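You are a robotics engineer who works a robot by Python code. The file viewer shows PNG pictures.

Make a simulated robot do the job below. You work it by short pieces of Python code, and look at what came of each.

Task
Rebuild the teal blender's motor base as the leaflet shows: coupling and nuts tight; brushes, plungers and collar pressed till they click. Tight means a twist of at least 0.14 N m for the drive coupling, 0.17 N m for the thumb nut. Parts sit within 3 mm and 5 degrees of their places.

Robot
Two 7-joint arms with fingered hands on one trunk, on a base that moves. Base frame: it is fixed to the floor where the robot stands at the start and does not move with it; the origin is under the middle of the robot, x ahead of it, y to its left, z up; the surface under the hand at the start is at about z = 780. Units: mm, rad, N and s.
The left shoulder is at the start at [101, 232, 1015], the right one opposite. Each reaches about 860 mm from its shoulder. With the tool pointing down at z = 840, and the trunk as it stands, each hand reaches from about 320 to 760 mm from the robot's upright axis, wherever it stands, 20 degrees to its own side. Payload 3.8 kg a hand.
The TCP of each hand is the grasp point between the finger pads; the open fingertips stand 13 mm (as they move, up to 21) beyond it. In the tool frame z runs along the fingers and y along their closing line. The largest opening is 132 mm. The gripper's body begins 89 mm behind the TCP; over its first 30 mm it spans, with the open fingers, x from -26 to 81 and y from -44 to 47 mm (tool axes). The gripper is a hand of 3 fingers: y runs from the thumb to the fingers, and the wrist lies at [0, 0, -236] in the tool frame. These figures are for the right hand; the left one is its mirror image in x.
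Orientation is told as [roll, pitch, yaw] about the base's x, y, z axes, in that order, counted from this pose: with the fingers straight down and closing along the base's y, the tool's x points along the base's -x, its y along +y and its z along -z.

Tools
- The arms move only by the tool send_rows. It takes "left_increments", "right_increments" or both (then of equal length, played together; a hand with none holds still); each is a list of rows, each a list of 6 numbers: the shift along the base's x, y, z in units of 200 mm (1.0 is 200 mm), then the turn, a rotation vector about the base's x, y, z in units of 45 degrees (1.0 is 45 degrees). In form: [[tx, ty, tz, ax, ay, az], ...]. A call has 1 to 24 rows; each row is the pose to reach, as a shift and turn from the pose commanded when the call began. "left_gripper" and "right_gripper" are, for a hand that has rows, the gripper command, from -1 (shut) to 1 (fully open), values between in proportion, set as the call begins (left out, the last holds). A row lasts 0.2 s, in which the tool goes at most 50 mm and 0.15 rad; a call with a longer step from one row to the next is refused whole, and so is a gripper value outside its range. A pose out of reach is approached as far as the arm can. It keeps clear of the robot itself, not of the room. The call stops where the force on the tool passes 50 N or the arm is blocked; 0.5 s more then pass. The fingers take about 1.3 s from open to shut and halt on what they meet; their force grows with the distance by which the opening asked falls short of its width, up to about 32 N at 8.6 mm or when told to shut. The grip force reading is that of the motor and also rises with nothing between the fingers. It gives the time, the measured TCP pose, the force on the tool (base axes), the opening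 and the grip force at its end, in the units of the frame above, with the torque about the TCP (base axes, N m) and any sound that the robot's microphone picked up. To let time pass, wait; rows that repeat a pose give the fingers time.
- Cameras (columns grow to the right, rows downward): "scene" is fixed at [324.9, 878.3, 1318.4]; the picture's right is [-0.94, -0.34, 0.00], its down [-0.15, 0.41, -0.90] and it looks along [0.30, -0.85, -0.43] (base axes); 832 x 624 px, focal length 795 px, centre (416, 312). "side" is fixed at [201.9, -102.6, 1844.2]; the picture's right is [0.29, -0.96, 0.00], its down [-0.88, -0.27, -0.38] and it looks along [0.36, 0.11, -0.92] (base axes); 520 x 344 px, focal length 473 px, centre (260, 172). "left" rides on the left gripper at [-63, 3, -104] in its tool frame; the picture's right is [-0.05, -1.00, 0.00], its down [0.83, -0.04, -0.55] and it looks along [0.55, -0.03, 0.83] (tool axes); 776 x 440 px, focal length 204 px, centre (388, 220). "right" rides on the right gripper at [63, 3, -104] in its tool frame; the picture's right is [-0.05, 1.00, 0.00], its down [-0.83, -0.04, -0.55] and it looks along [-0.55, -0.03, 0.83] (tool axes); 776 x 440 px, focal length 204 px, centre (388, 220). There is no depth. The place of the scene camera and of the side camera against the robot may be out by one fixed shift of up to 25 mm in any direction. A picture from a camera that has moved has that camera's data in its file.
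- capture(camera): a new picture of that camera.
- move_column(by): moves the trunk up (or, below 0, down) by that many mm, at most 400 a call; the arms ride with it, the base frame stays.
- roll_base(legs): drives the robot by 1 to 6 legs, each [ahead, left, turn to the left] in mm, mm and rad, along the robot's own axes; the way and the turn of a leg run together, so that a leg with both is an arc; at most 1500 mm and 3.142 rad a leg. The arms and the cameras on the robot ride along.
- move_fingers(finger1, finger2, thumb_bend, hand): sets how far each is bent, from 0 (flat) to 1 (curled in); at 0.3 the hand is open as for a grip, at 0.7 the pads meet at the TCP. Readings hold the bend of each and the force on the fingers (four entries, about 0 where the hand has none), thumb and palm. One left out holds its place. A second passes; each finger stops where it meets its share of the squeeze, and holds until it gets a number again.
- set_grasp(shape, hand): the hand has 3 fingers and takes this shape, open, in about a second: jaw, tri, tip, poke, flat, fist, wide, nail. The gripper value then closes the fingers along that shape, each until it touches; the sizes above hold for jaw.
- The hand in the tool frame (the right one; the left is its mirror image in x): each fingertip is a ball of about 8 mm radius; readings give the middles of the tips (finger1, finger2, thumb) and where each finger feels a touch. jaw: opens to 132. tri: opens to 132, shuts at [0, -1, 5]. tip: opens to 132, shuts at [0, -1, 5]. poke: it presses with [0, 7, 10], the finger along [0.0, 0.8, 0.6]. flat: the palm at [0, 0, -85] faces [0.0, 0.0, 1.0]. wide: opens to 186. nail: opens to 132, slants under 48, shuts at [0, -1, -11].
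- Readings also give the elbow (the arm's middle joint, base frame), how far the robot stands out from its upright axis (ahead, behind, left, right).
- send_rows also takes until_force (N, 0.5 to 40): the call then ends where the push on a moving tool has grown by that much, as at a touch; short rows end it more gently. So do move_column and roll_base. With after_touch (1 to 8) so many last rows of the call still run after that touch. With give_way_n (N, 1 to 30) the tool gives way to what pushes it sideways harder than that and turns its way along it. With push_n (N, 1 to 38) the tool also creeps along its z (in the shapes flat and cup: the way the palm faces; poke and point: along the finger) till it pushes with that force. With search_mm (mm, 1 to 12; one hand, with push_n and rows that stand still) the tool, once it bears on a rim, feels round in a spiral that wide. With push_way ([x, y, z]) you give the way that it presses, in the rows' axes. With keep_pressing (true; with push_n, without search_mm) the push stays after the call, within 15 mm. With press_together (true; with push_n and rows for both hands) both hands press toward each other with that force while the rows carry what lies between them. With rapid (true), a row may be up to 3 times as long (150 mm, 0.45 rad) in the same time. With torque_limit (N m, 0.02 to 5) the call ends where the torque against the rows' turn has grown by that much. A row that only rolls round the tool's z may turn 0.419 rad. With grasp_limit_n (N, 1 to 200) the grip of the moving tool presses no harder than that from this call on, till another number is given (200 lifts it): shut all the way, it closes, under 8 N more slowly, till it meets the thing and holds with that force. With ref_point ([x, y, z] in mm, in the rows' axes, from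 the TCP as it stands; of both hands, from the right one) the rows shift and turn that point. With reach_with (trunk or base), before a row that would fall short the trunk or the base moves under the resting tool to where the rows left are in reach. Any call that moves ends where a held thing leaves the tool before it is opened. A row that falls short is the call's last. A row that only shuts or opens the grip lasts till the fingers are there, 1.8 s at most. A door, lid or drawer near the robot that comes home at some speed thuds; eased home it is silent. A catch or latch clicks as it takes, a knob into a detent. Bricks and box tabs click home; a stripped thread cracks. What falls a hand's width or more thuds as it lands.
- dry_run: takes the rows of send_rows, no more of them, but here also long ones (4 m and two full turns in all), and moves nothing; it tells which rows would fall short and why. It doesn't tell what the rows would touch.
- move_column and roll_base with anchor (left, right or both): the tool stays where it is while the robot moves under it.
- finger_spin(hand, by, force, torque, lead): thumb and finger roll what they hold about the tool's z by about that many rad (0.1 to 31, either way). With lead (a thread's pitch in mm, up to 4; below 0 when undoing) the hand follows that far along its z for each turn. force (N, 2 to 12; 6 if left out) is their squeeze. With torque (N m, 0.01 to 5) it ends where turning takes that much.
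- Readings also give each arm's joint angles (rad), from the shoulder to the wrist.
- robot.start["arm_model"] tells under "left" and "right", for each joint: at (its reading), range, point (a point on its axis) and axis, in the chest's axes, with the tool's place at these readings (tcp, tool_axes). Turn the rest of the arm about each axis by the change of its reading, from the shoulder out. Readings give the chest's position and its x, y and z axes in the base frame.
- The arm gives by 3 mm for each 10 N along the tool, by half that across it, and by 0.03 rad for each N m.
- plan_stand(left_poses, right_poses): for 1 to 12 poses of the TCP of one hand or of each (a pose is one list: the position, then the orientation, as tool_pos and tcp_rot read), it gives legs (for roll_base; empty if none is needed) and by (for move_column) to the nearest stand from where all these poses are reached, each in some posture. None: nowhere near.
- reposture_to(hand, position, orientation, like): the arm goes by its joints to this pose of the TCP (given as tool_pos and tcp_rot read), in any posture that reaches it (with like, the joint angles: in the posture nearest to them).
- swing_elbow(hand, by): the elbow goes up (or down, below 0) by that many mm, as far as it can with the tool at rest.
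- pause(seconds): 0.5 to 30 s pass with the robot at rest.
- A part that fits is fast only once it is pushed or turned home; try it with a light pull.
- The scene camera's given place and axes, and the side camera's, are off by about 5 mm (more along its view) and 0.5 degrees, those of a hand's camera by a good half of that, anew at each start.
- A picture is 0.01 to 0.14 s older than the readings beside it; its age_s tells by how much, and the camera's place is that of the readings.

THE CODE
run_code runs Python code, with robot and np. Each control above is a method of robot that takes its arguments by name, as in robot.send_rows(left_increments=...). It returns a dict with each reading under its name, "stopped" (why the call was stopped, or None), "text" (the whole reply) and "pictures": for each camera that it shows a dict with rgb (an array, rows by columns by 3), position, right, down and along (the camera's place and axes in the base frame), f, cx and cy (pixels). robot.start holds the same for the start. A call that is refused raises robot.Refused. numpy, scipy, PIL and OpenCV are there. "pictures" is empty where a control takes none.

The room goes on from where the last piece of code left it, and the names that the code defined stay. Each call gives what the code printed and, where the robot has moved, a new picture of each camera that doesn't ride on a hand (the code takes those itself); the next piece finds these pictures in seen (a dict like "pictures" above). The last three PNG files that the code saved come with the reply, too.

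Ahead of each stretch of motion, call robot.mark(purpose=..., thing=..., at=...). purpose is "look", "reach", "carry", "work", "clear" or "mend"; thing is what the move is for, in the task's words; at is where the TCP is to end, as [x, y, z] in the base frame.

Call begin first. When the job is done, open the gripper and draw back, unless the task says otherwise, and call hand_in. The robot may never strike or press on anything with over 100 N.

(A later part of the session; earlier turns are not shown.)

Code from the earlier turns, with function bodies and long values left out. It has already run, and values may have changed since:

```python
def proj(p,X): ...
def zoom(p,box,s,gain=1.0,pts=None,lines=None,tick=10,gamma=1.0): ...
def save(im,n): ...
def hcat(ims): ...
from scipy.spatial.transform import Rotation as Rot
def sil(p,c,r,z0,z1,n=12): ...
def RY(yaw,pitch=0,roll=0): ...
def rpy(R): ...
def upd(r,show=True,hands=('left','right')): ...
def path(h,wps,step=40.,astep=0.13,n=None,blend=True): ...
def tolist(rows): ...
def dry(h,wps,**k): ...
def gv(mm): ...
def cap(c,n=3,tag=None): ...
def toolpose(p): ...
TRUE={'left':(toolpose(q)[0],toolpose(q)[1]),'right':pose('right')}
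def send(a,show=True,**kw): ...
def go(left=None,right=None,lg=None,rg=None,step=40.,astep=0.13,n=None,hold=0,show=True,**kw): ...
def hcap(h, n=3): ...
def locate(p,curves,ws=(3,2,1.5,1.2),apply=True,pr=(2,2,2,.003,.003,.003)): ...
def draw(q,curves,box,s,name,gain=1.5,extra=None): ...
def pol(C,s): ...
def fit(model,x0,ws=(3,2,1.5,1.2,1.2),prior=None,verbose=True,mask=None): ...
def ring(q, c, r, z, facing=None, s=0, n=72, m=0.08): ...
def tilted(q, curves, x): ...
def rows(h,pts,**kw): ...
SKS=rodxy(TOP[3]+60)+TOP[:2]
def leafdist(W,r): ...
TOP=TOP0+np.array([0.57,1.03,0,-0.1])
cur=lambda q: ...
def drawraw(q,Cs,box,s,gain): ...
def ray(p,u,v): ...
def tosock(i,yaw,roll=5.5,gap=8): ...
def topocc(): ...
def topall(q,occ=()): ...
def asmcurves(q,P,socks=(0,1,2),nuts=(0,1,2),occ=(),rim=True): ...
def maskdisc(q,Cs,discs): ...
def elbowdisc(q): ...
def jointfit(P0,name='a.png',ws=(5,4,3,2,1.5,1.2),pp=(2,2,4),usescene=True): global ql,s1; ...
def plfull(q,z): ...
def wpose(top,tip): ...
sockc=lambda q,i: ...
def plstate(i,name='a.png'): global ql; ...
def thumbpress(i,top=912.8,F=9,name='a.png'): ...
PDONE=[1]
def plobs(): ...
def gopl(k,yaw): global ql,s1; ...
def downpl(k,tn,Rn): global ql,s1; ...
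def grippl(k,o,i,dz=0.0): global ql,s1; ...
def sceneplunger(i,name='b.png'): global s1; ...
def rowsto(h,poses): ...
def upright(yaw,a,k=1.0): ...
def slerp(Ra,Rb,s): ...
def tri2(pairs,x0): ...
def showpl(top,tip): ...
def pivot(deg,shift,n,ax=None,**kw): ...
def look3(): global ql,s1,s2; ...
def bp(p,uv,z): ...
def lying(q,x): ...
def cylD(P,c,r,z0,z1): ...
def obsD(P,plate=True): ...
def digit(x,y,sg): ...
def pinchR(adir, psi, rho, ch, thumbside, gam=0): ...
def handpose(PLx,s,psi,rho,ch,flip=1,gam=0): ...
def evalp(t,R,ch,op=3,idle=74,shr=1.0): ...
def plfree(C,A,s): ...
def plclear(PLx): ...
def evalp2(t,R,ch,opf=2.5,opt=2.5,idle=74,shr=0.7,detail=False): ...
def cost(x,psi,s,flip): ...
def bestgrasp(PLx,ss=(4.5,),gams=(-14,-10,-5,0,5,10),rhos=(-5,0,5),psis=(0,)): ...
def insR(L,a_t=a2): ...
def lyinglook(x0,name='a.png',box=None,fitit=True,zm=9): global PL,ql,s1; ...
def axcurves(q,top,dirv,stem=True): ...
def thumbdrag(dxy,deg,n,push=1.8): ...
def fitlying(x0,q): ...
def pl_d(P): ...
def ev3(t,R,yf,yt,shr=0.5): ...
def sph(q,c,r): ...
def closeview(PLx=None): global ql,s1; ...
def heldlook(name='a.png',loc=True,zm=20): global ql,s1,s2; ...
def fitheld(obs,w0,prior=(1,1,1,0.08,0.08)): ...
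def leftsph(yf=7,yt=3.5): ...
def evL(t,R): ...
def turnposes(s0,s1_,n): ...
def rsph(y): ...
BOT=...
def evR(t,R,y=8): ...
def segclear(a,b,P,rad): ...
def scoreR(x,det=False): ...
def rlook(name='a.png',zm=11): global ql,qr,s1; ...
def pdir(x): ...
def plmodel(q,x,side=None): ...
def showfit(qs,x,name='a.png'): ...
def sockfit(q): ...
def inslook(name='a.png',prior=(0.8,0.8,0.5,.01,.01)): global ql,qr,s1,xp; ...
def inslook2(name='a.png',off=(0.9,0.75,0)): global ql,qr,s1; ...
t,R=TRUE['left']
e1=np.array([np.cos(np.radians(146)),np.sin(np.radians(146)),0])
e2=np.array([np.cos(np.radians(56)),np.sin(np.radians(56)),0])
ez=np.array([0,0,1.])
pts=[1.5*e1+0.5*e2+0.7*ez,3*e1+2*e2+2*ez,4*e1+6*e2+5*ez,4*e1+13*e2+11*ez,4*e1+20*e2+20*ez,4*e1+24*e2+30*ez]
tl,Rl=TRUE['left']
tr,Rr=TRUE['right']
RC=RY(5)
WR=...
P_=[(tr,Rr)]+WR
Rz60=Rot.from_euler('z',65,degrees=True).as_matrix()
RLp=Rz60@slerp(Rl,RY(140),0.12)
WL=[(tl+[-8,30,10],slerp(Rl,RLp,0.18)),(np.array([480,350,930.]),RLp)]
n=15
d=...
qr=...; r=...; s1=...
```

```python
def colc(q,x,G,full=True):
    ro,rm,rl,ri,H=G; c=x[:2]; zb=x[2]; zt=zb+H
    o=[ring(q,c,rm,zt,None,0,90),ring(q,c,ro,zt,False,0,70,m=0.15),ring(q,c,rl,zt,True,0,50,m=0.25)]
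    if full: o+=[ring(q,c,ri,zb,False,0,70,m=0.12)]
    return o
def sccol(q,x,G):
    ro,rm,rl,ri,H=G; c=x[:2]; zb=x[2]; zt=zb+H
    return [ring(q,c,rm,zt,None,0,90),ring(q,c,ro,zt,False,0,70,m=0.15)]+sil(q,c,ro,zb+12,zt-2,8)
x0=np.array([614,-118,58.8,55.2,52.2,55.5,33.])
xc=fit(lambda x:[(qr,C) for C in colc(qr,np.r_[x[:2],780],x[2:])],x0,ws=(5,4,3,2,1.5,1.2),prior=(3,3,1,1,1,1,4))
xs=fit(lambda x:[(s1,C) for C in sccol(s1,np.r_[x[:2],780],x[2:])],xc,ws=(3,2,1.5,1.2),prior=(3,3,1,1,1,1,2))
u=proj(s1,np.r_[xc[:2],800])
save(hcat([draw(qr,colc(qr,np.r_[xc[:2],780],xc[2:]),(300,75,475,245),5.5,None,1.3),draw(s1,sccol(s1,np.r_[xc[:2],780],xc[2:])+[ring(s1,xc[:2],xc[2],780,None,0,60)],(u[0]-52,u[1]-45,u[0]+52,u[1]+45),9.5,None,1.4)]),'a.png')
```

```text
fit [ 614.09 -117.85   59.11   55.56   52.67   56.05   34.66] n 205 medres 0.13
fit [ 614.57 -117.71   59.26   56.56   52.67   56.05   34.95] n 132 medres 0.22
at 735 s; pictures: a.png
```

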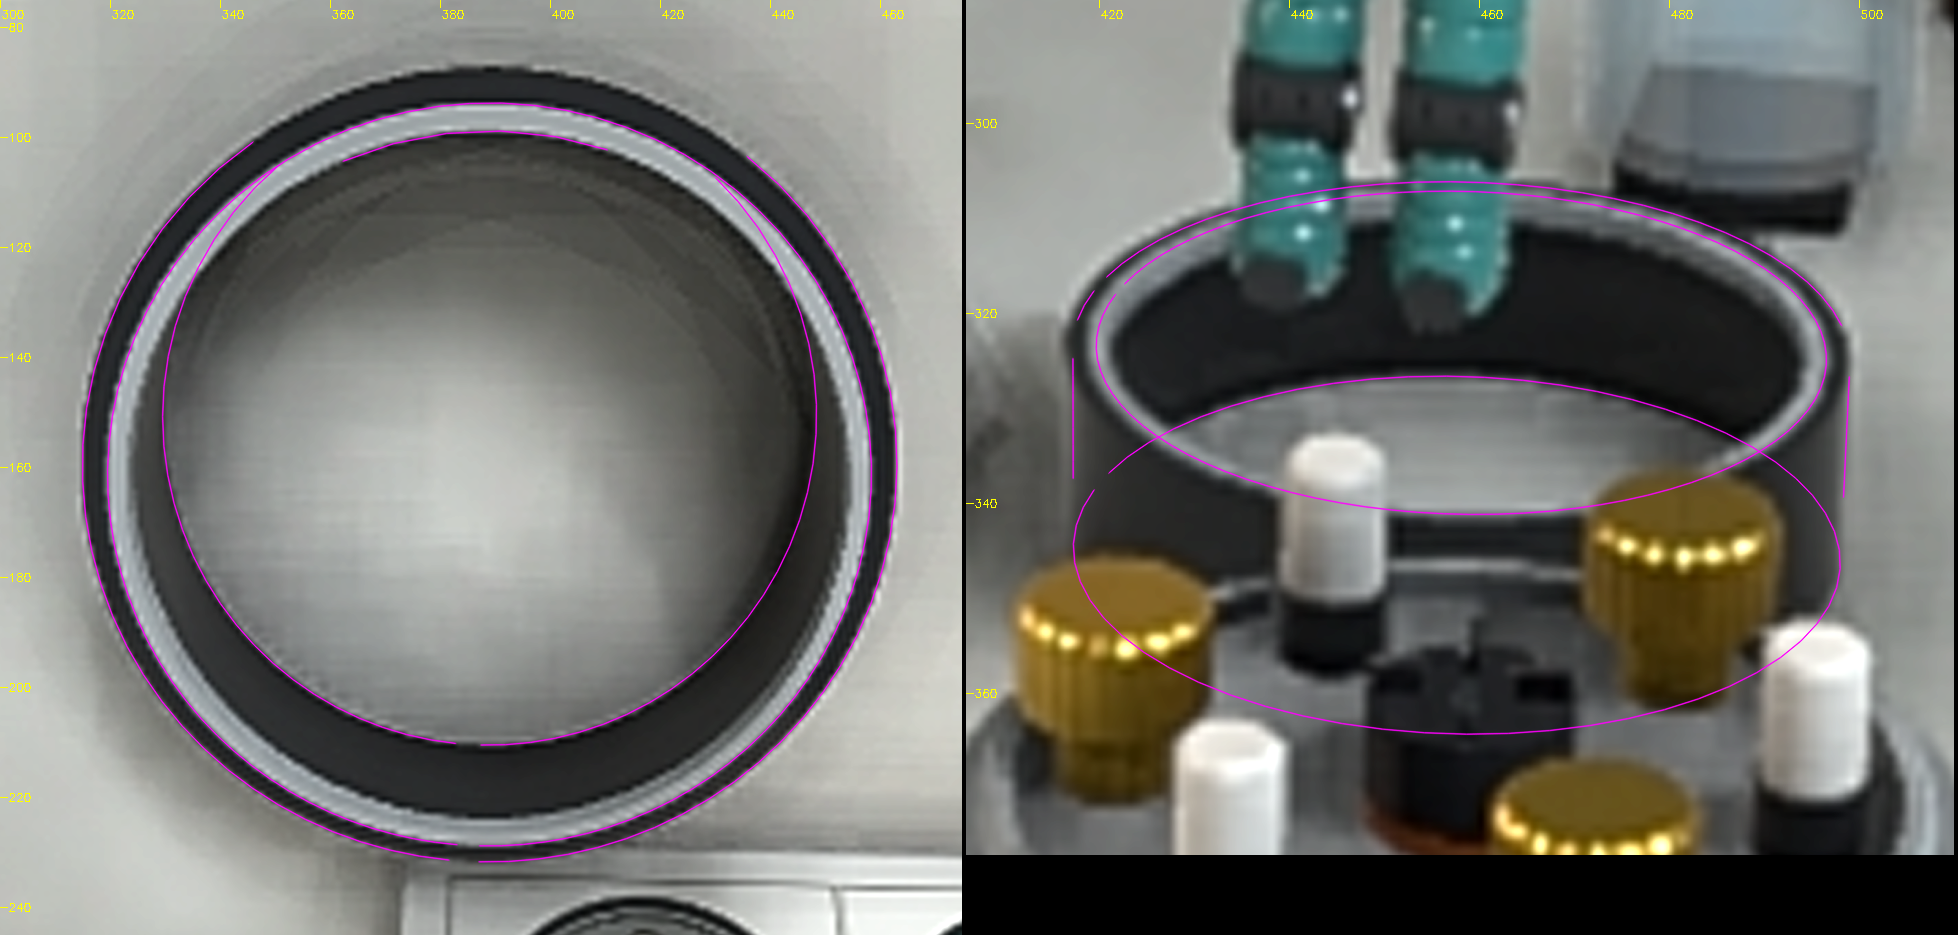

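```python
CG=xc[2:].copy(); CC=xc[:2].copy(); tg=np.r_[CC+np.array([0,0.3]),807.5]; t,R=TRUE['right']
print([(round(e[0],1),e[1]) for e in [evR(t+(tg-t)*s,RC,74) for s in np.linspace(0,1,4)]])
poses=[(t+(tg-t)*np.array([min(1,2*s),min(1,2*s),s]),RC) for s in(0.2,0.45,0.68,0.86,0.96,1)]
r=send({'right_increments':rowsto('right',poses)}); print(r['right_fingertips'],r.get('right_touch'))
qr=hcap('right',6); t,R=TRUE['right']
x=fit(lambda x:[(qr,C) for C in colc(qr,x,CG)],np.r_[CC,780],ws=(5,4,3,2,1.5,1.2),prior=(3,3,3)); print('in tool',R.T@(x-t))
save(draw(qr,colc(qr,x,CG),(240,70,540,310),5.5,None,1.3),'a.png')
```

```text
[(21.9, 'j3'), (22.4, 'j3'), (7.5, 'collar'), (1.5, 'collar')]
t 736.1 stopped: None
   right joints allow a turn about the tool's z of [3.491, -2.443]
   right [613.8, -118.0, 808.1] [-0.29 -0.34  4.7 ] F [0.2, -0.6, 0.3] M [-0.03, 0.01, 0.02] gap 131.9 gf 0.0 ff [0.0, 0.0, 0.0, 0.0, 0.1, 0.0]
   est right [ 614.06 -117.6   807.56] [-0.03 -0.04  4.97]
[[12.1, 74.2, 5.0], [-11.3, 73.8, 5.3], [0.0, -75.3, 3.9]] None
fit [ 614.12 -119.19  779.86] n 207 medres 0.14
in tool [ 0.1  -1.59 27.72]
at 736 s; pictures: scene, side, a.png
```

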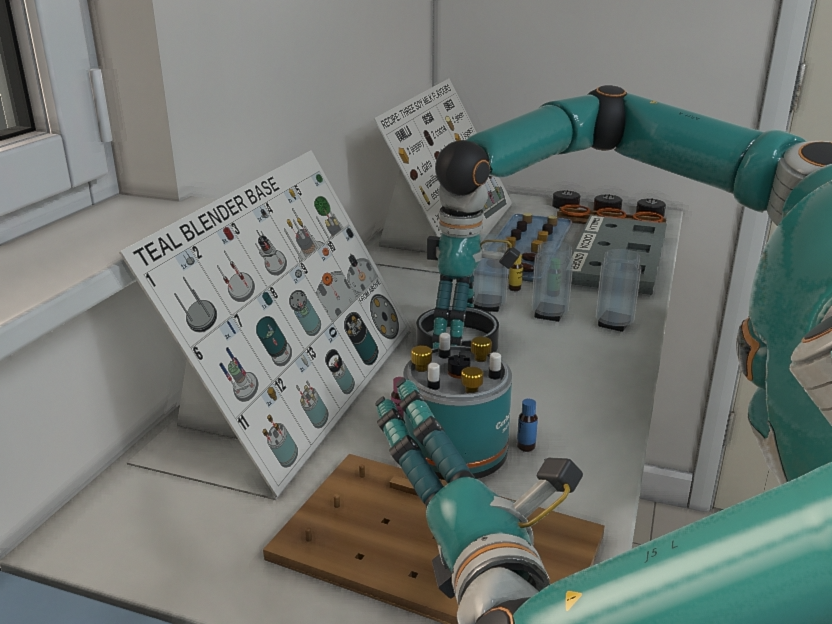

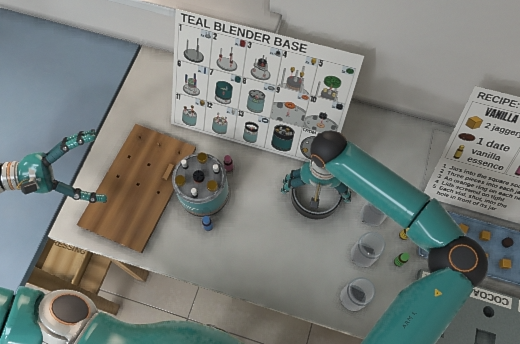

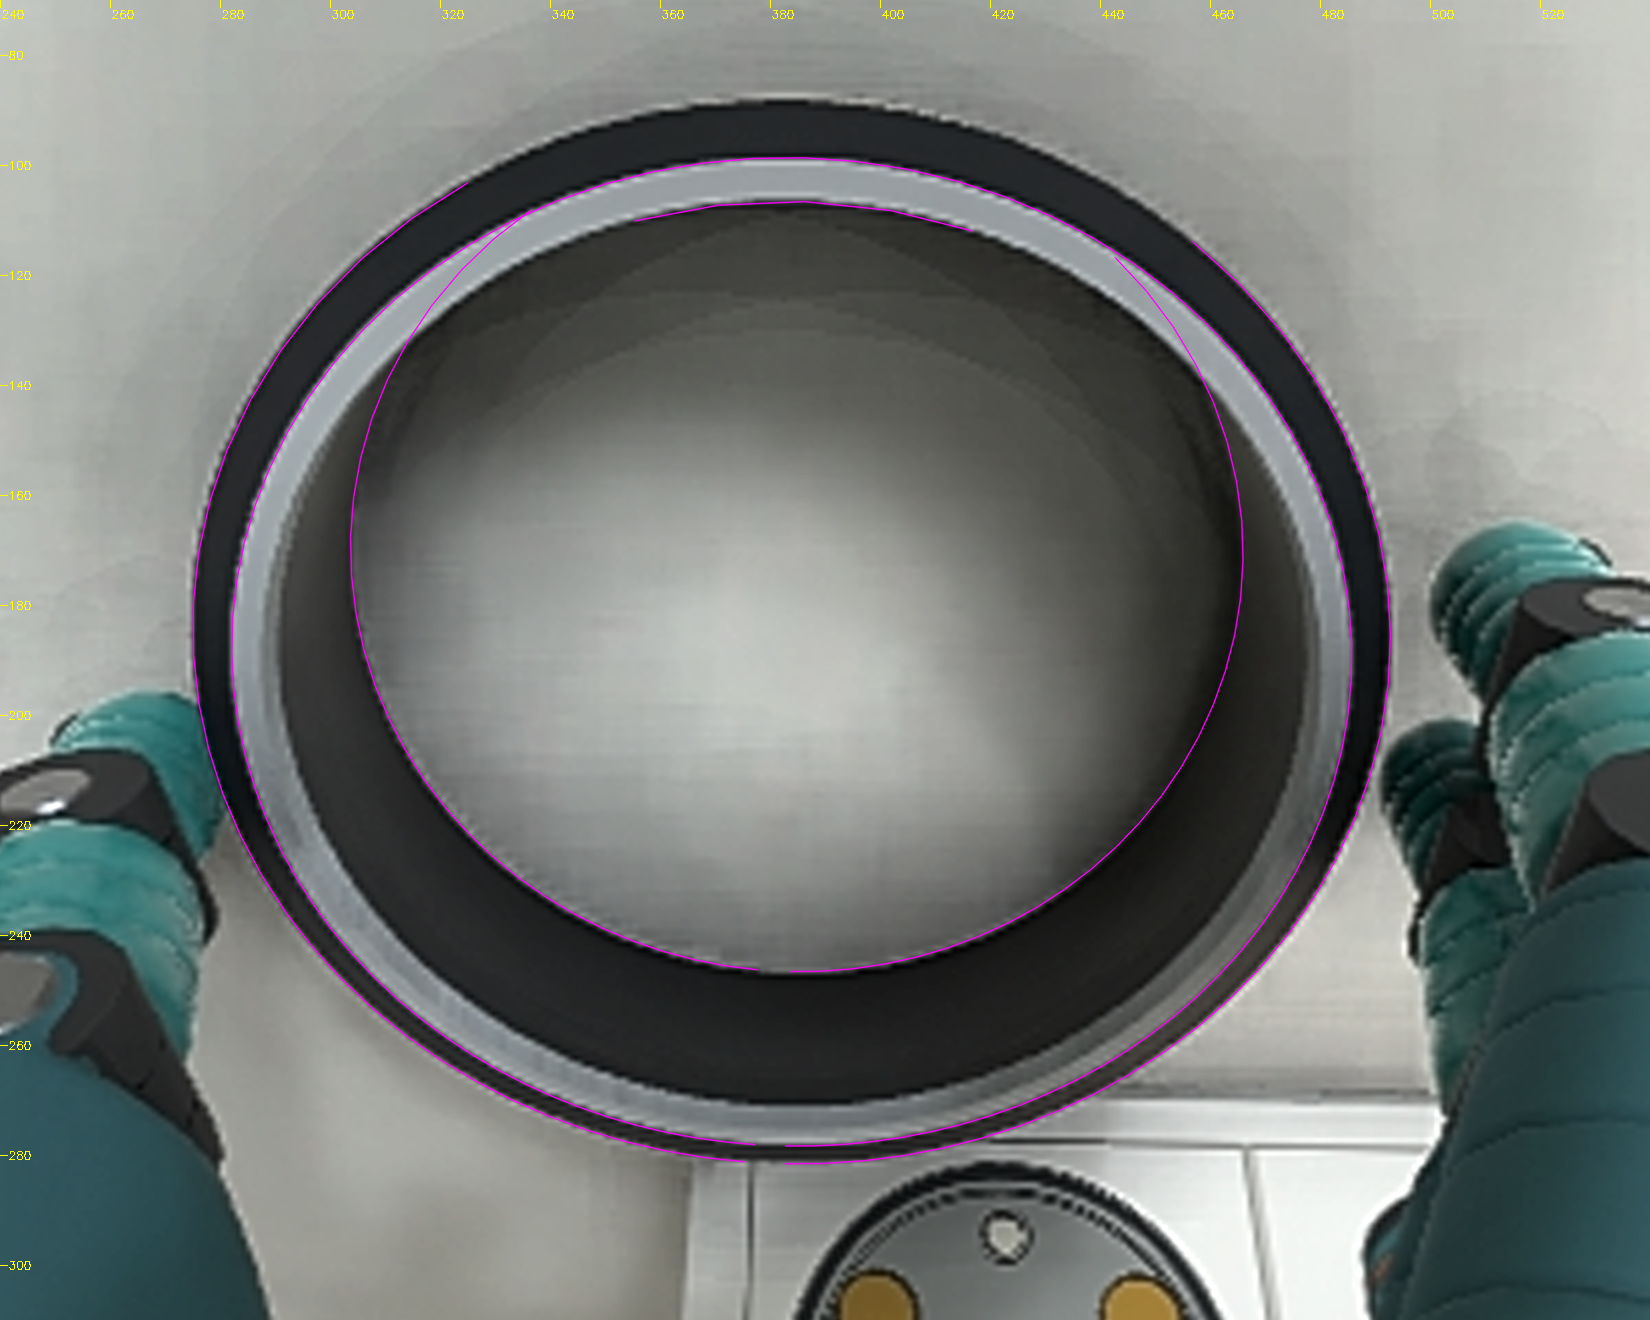

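```python
r=rows('right',[[0,-1.0,0]]*4,right_gripper=gv(100),grasp_limit_n=20); print(r['right_fingertips'],r.get('right_touch'))
ff=r['right_finger forces']
if ff[4]>8:
    robot.mark(purpose='carry',thing='collar',at=[float(TOP[0]),float(TOP[1]),914.5])
    r=rows('right',[[0,0,2],[-0.5,0,7],[-2,0,16],[-4,1,28]]); print(r['right_fingertips'],r.get('right_touch'))
def colheld(q,x):
    # x: bottom centre (3) and tilt (2)
    return tilted(q,lambda q_,z:colc(q_,z,CG),x)
qr=hcap('right',6); t,R=TRUE['right']
x=fit(lambda x:[(qr,C) for C in colheld(qr,x)],np.r_[t+R@np.array([0,-0.5,27.7]),0,0],ws=(5,4,3,2,1.5,1.2),prior=(3,3,3,.05,.05)); CB=R.T@(x[:3]-t); CAX=R.T@Rot.from_rotvec([x[3],x[4],0]).apply([0,0,-1.]); print('in tool',CB,CAX,np.degrees(x[3:]))
save(draw(qr,colheld(qr,x),(240,70,540,310),5.5,None,1.3),'a.png')
```

```text
t 737.4 stopped: None
   left_mean force [0.03, 0.17, 0.02]
   right_mean force [-0.14, -0.24, 0.41]
   right_touch [[10.6, 58.7, 6.3], [-10.0, 59.2, 5.5], [0.1, -59.5, -0.2]]
   right joints allow a turn about the tool's z of [3.491, -2.443]
   right [613.6, -119.5, 807.6] [-0.4  -0.4   4.81] F [0.4, 0.8, 0.2] M [-0.01, -0.02, 0.01] gap 114.7 gf 20.2 ff [10.4, 9.4, 0.1, 0.1, 19.4, 0.0]
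   est right [ 614.06 -118.6   807.56] [-0.03 -0.04  4.97]
[[12.0, 63.7, 5.7], [-11.6, 64.2, 6.3], [-0.3, -64.8, 5.3]] [[10.6, 58.7, 6.3], [-10.0, 59.2, 5.5], [0.1, -59.5, -0.2]]
t 738.6 stopped: None
   right_touch [[10.4, 59.6, 5.3], [-10.1, 59.2, 6.0], [-0.1, -59.1, -0.7]]
   right joints allow a turn about the tool's z of [3.491, -2.443]
   right [609.8, -119.3, 836.8] [-0.17 -0.46  4.76] F [0.0, 0.3, -0.8] M [0.0, 0.0, -0.01] gap 114.6 gf 20.3 ff [10.1, 9.4, 0.1, 0.0, 19.5, 0.1]
   est right [ 610.04 -117.68  835.62] [-0.04 -0.06  4.96]
[[12.0, 63.7, 5.7], [-11.6, 64.2, 6.3], [-0.3, -64.8, 5.3]] [[10.4, 59.6, 5.3], [-10.1, 59.2, 6.0], [-0.1, -59.1, -0.7]]
fit [ 610.38 -117.39  807.91    0.01   -0.  ] n 193 medres 0.15
in tool [-0.32  0.26 27.72] [-0.    0.01  1.  ] [ 0.31 -0.09]
at 739 s; pictures: scene, side, a.png
```

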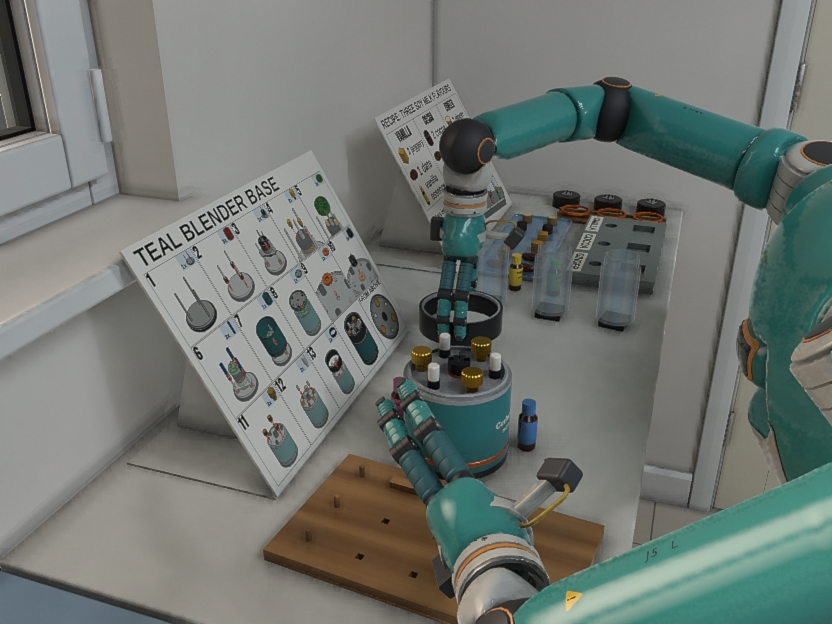

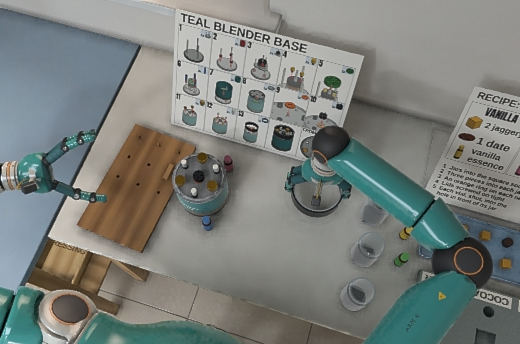

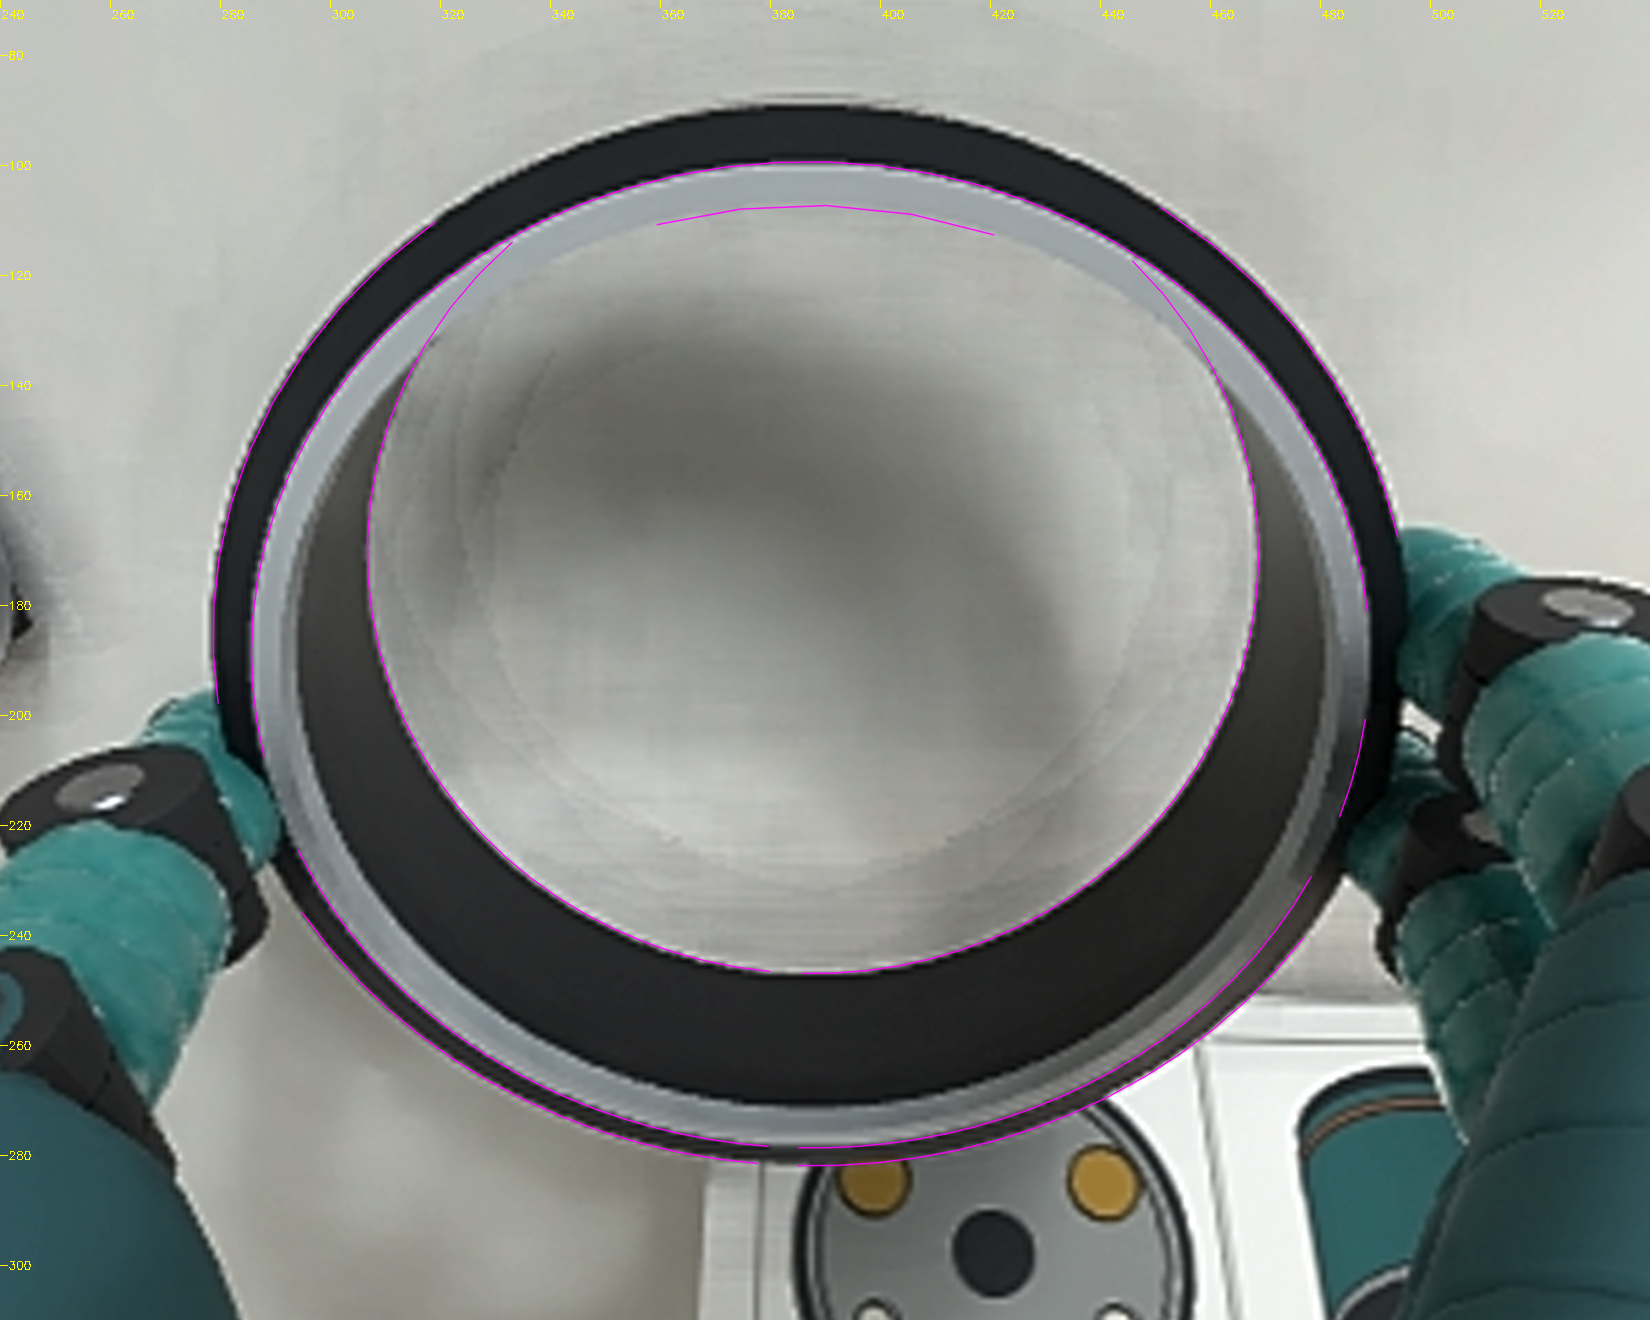

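```python
t,R=TRUE['right']; RF=upright(20,CAX); tg=np.r_[TOP[:2],919.8]-RF@CB
W=[(np.array([600,-100,905.]),slerp(R,RF,0.15)),(np.array([580,-25,955.]),slerp(R,RF,0.5)),(np.array([556,70,962.]),slerp(R,RF,0.85)),(np.array([541,132,958.]),RF),(tg,RF)]
def colclear(t,R):
    a=np.linspace(0,2*np.pi,48); P=np.vstack([np.c_[r_*np.cos(a),r_*np.sin(a),np.zeros(48)]+CB for r_ in(56,59.1)])@R.T+t
    o={k:float(v.min()) for k,v in obsD(P).items()}
    for k,(c,r_) in BOT.items():
        if k!='collar': o[k]=float(cylD(P,c,r_,700,c[2]).min())
    o['leaf']=float(leafdist(P,np.zeros(len(P))).min()); k=min(o,key=o.get); return round(o[k]),k
pr=path('right',W,30.,0.13); print([colclear(t+np.array(p[:3])*200,Rot.from_rotvec(np.array(p[3:])*np.pi/4).as_matrix()@R) for p in pr])
d=dry('right',W+[(tg-[0,0,35],RF)],step=30.)
def colstate(name='a.png'):
    global qr,s1,CB,CAX
    q=hcap('right',6); t,R=TRUE['right']; a=R@CAX
    x=fit(lambda x:[(q,C) for C in colheld(q,x)],np.r_[t+R@CB,a[1],-a[0]],ws=(3,2,1.5,1.2),prior=(1,1,1,.02,.02)); CB=R.T@(x[:3]-t); CAX=R.T@Rot.from_rotvec([x[3],x[4],0]).apply([0,0,-1.])
    def cur(q_):
        o=[]; t_,R_=toolpose(q_); cb=t_+R_@CB
        for C in asmcurves(q_,TOP[[0,1,3]]):
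            P=np.asarray(C); D=pol(P,getattr(C,'pol',0)); ok=getattr(C,'ok',np.ones(len(P),bool)).copy()
            for z,rr in((cb[2],55.0),(cb[2]+34.7,51.5)):
                s=(z-q_['position'][2])/(P[:,2]-q_['position'][2]); X=q_['position']+s[:,None]*(P-q_['position']); ok&=(np.linalg.norm(X[:,:2]-cb[:2],axis=1)<rr)|(s>1)
            D.ok=ok; o.append(D)
        return o
    qr=locate(q,cur,ws=(5,4,3,2,1.5,1.2),pr=(3,3,3,.002,.002,.003)); t,R=TRUE['right']; cb=t+R@CB; a=R@CAX; s1=cap('scene',8)
    print('in tool',CB,'bottom',cb,'err',TOP[:2]-cb[:2],'tilt',np.degrees(a[:2]))
    x=np.r_[cb,a[1],-a[0]]; u=proj(s1,np.r_[TOP[:2],910])
    SC=tilted(s1,lambda q_,z:sccol(q_,z,CG)+[ring(q_,z[:2],CG[0],z[2],True,0,70)],x)
    save(draw(qr,cur(qr)+colheld(qr,x),(265,75,510,295),6,None,1.5),name); save(draw(s1,SC,(u[0]-68,u[1]-68,u[0]+68,u[1]+62),10,None,1.5),'b.png')
    return cb,TOP[:2]-cb[:2]
if 'every row' in d['text']:
    r=go(right=W,step=30,hold=1); print(r['right_fingertips'],r.get('right_touch'))
    cb,e=colstate()
```

```text
[(35, 'leaf'), (50, 'leaf'), (62, 'j3'), (81, 'j3'), (86, 'plate'), (68, 'plate'), (51, 'p2'), (26, 'p2'), (19, 'p2'), (23, 'nut0'), (18, 'p1'), (14, 'p0'), (10, 'nut1')]
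15 every row is in reach
right fingertips at the last pose, as now bent (base frame): [[505.0, 196.0, 907.0], [528.0, 204.0, 907.0], [561.0, 79.0, 909.0]]
t 741.6 stopped: None
   right_touch [[10.2, 59.1, 6.7], [-9.4, 58.6, 5.6], [-0.4, -58.7, -0.1]]
   right joints allow a turn about the tool's z of [3.84, -2.443]
   right [537.6, 141.2, 948.3] [-0.4  -0.23 19.82] F [-0.5, -0.1, -0.6] M [-0.01, -0.01, 0.01] gap 114.6 gf 20.6 ff [10.2, 9.4, 0.0, 0.0, 19.4, 0.0]
   est right [538.46 140.7  947.84] [-0.33 -0.07 19.93]
[[12.0, 63.7, 5.7], [-11.6, 64.2, 6.3], [-0.3, -64.8, 5.3]] [[10.2, 59.1, 6.7], [-9.4, 58.6, 5.6], [-0.4, -58.7, -0.1]]
fit [538.82 140.97 920.2    0.    -0.  ] n 193 medres 0.14
   locate shift [-1.05  1.17 -0.09] [ 0.17  0.46 -0.62] -> tool [536.75 141.53 947.32] [-0.01  0.31 19.31]
in tool [-0.38  0.27 27.66] bottom [536.87 141.82 919.64] err [ 2.41 -1.25] tilt [-0.41  0.08]
at 742 s; pictures: scene, side, a.png, b.png
```

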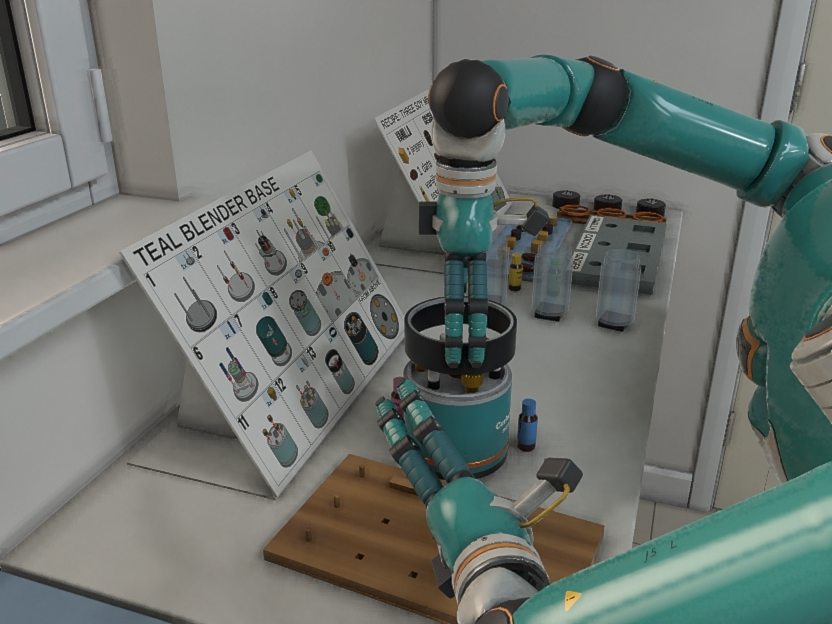

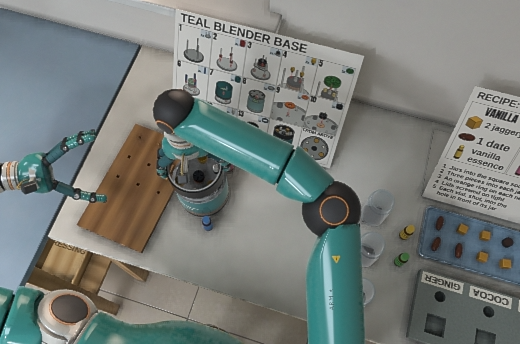

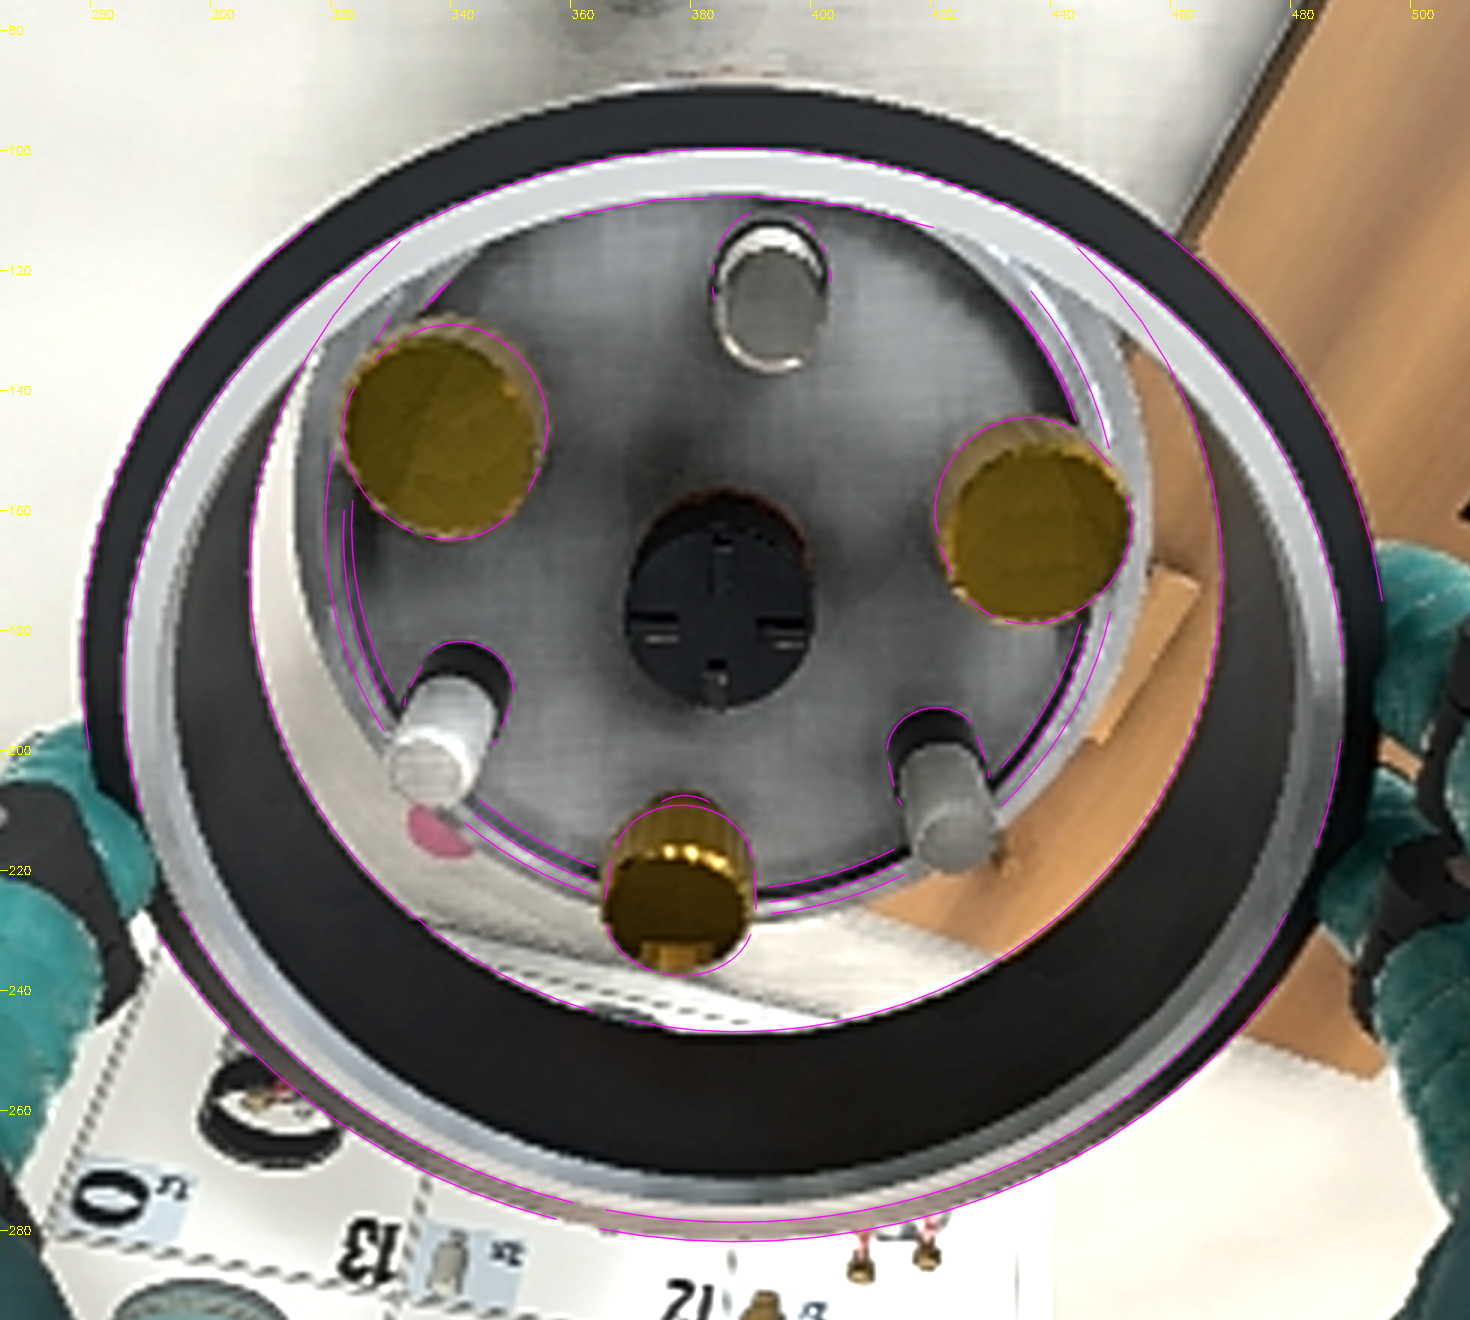

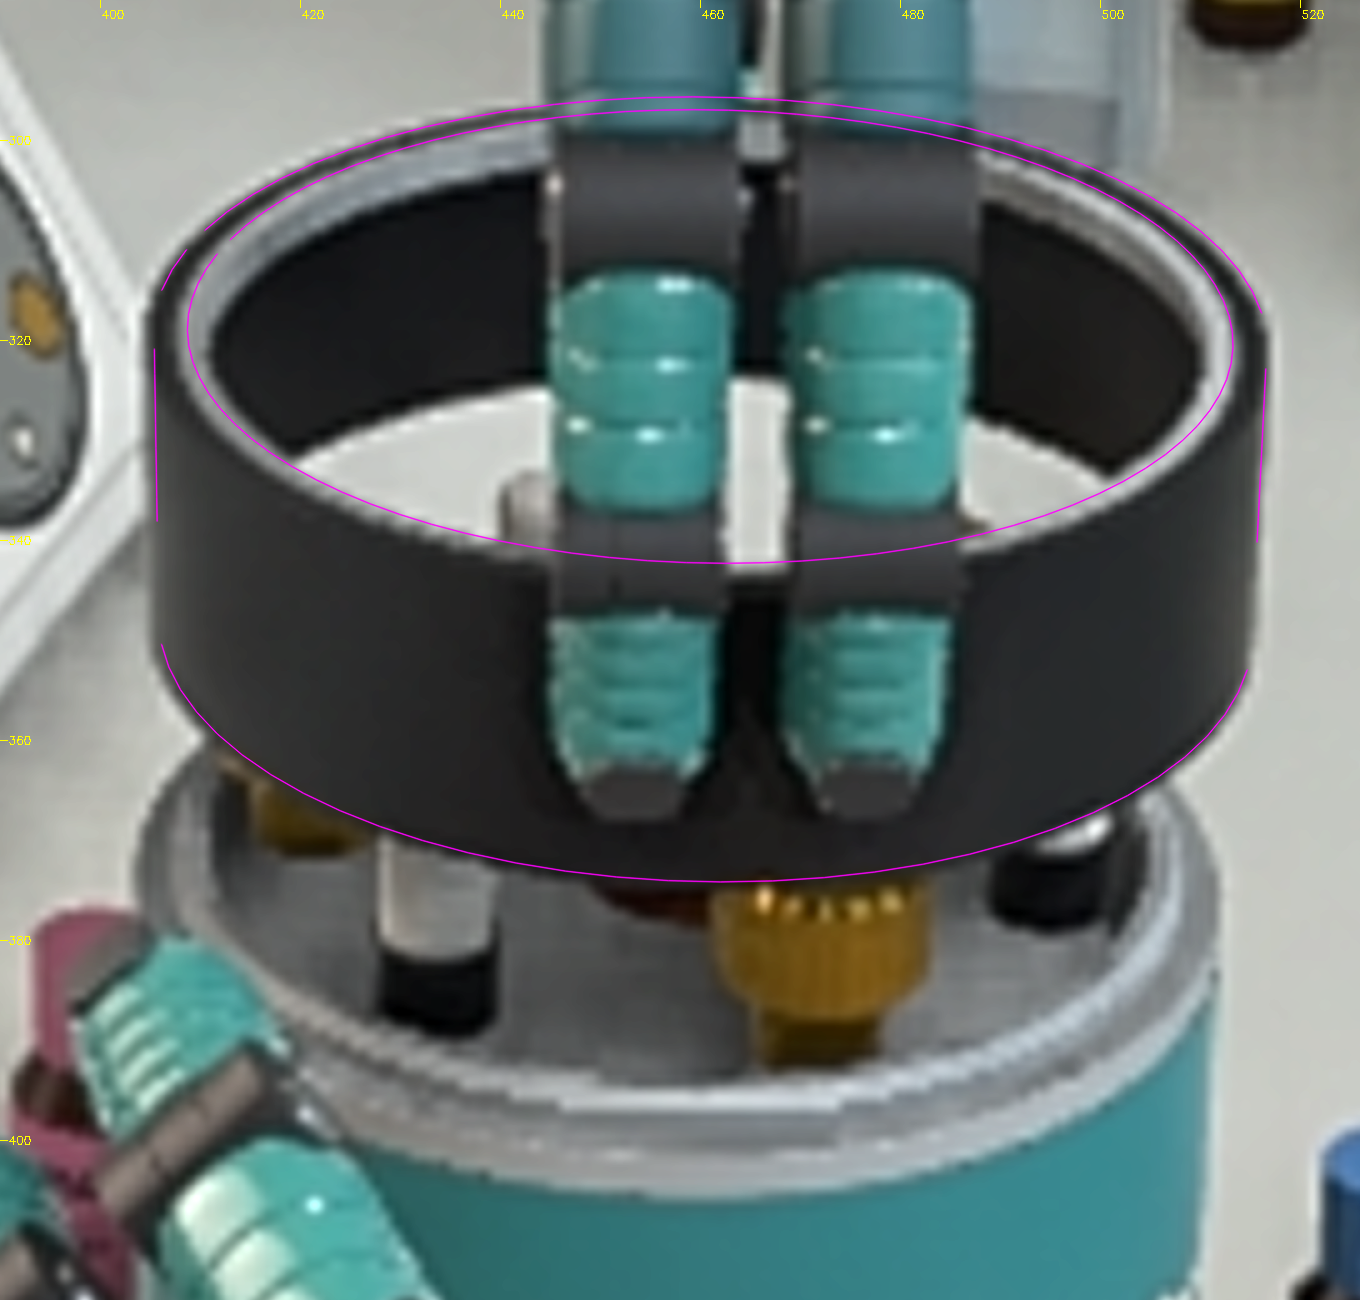

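```python
import inspect
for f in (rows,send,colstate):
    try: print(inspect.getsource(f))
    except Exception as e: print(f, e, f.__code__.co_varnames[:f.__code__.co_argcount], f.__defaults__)
print(TRUE['right'][0], rpy(TRUE['right'][1]))
cb,e=colstate()
print(cb,e)
```

```text
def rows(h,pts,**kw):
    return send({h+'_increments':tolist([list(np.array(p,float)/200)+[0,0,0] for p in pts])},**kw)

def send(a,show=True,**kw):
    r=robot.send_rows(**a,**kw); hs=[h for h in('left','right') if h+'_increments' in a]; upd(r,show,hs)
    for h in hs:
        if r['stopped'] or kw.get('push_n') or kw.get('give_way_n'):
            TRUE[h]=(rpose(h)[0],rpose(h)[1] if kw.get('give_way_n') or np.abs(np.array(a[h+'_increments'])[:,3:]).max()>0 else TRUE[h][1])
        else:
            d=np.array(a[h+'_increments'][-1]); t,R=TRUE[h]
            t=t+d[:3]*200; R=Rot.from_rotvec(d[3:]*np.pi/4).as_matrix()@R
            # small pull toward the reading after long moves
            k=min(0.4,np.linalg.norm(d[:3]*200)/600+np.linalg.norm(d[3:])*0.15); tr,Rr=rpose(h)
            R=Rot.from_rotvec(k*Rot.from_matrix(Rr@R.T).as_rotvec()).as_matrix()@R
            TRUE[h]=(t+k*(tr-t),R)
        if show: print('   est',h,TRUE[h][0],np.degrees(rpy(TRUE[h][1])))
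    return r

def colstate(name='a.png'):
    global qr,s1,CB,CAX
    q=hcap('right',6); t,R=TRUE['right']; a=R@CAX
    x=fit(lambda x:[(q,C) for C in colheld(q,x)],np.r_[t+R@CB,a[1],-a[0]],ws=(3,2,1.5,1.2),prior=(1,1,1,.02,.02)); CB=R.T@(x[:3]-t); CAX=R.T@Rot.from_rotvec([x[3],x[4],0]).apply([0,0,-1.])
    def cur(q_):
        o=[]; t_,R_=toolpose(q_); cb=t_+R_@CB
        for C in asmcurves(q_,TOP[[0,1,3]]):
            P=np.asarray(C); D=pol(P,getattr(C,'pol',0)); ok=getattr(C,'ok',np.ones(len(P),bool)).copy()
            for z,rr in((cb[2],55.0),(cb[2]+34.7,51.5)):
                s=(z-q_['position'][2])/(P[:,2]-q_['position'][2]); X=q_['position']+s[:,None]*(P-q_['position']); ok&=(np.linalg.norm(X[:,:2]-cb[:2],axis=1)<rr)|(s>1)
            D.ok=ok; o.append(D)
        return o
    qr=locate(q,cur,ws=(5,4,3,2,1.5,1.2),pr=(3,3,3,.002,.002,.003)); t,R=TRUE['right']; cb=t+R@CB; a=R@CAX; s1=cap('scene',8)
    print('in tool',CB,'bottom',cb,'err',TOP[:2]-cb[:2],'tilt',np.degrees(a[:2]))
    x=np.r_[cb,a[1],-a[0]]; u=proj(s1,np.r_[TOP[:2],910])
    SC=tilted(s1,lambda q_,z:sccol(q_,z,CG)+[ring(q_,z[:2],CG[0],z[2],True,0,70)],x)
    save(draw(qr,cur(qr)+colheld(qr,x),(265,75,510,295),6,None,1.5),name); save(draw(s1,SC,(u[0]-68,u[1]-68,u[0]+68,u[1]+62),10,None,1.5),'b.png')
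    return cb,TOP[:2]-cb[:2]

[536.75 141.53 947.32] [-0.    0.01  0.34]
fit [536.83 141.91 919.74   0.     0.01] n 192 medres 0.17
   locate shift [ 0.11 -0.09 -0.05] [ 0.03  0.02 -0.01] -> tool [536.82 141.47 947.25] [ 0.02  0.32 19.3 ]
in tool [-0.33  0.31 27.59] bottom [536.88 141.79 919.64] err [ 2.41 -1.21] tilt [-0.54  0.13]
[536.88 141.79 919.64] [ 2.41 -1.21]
at 742 s; pictures: a.png, b.png
```

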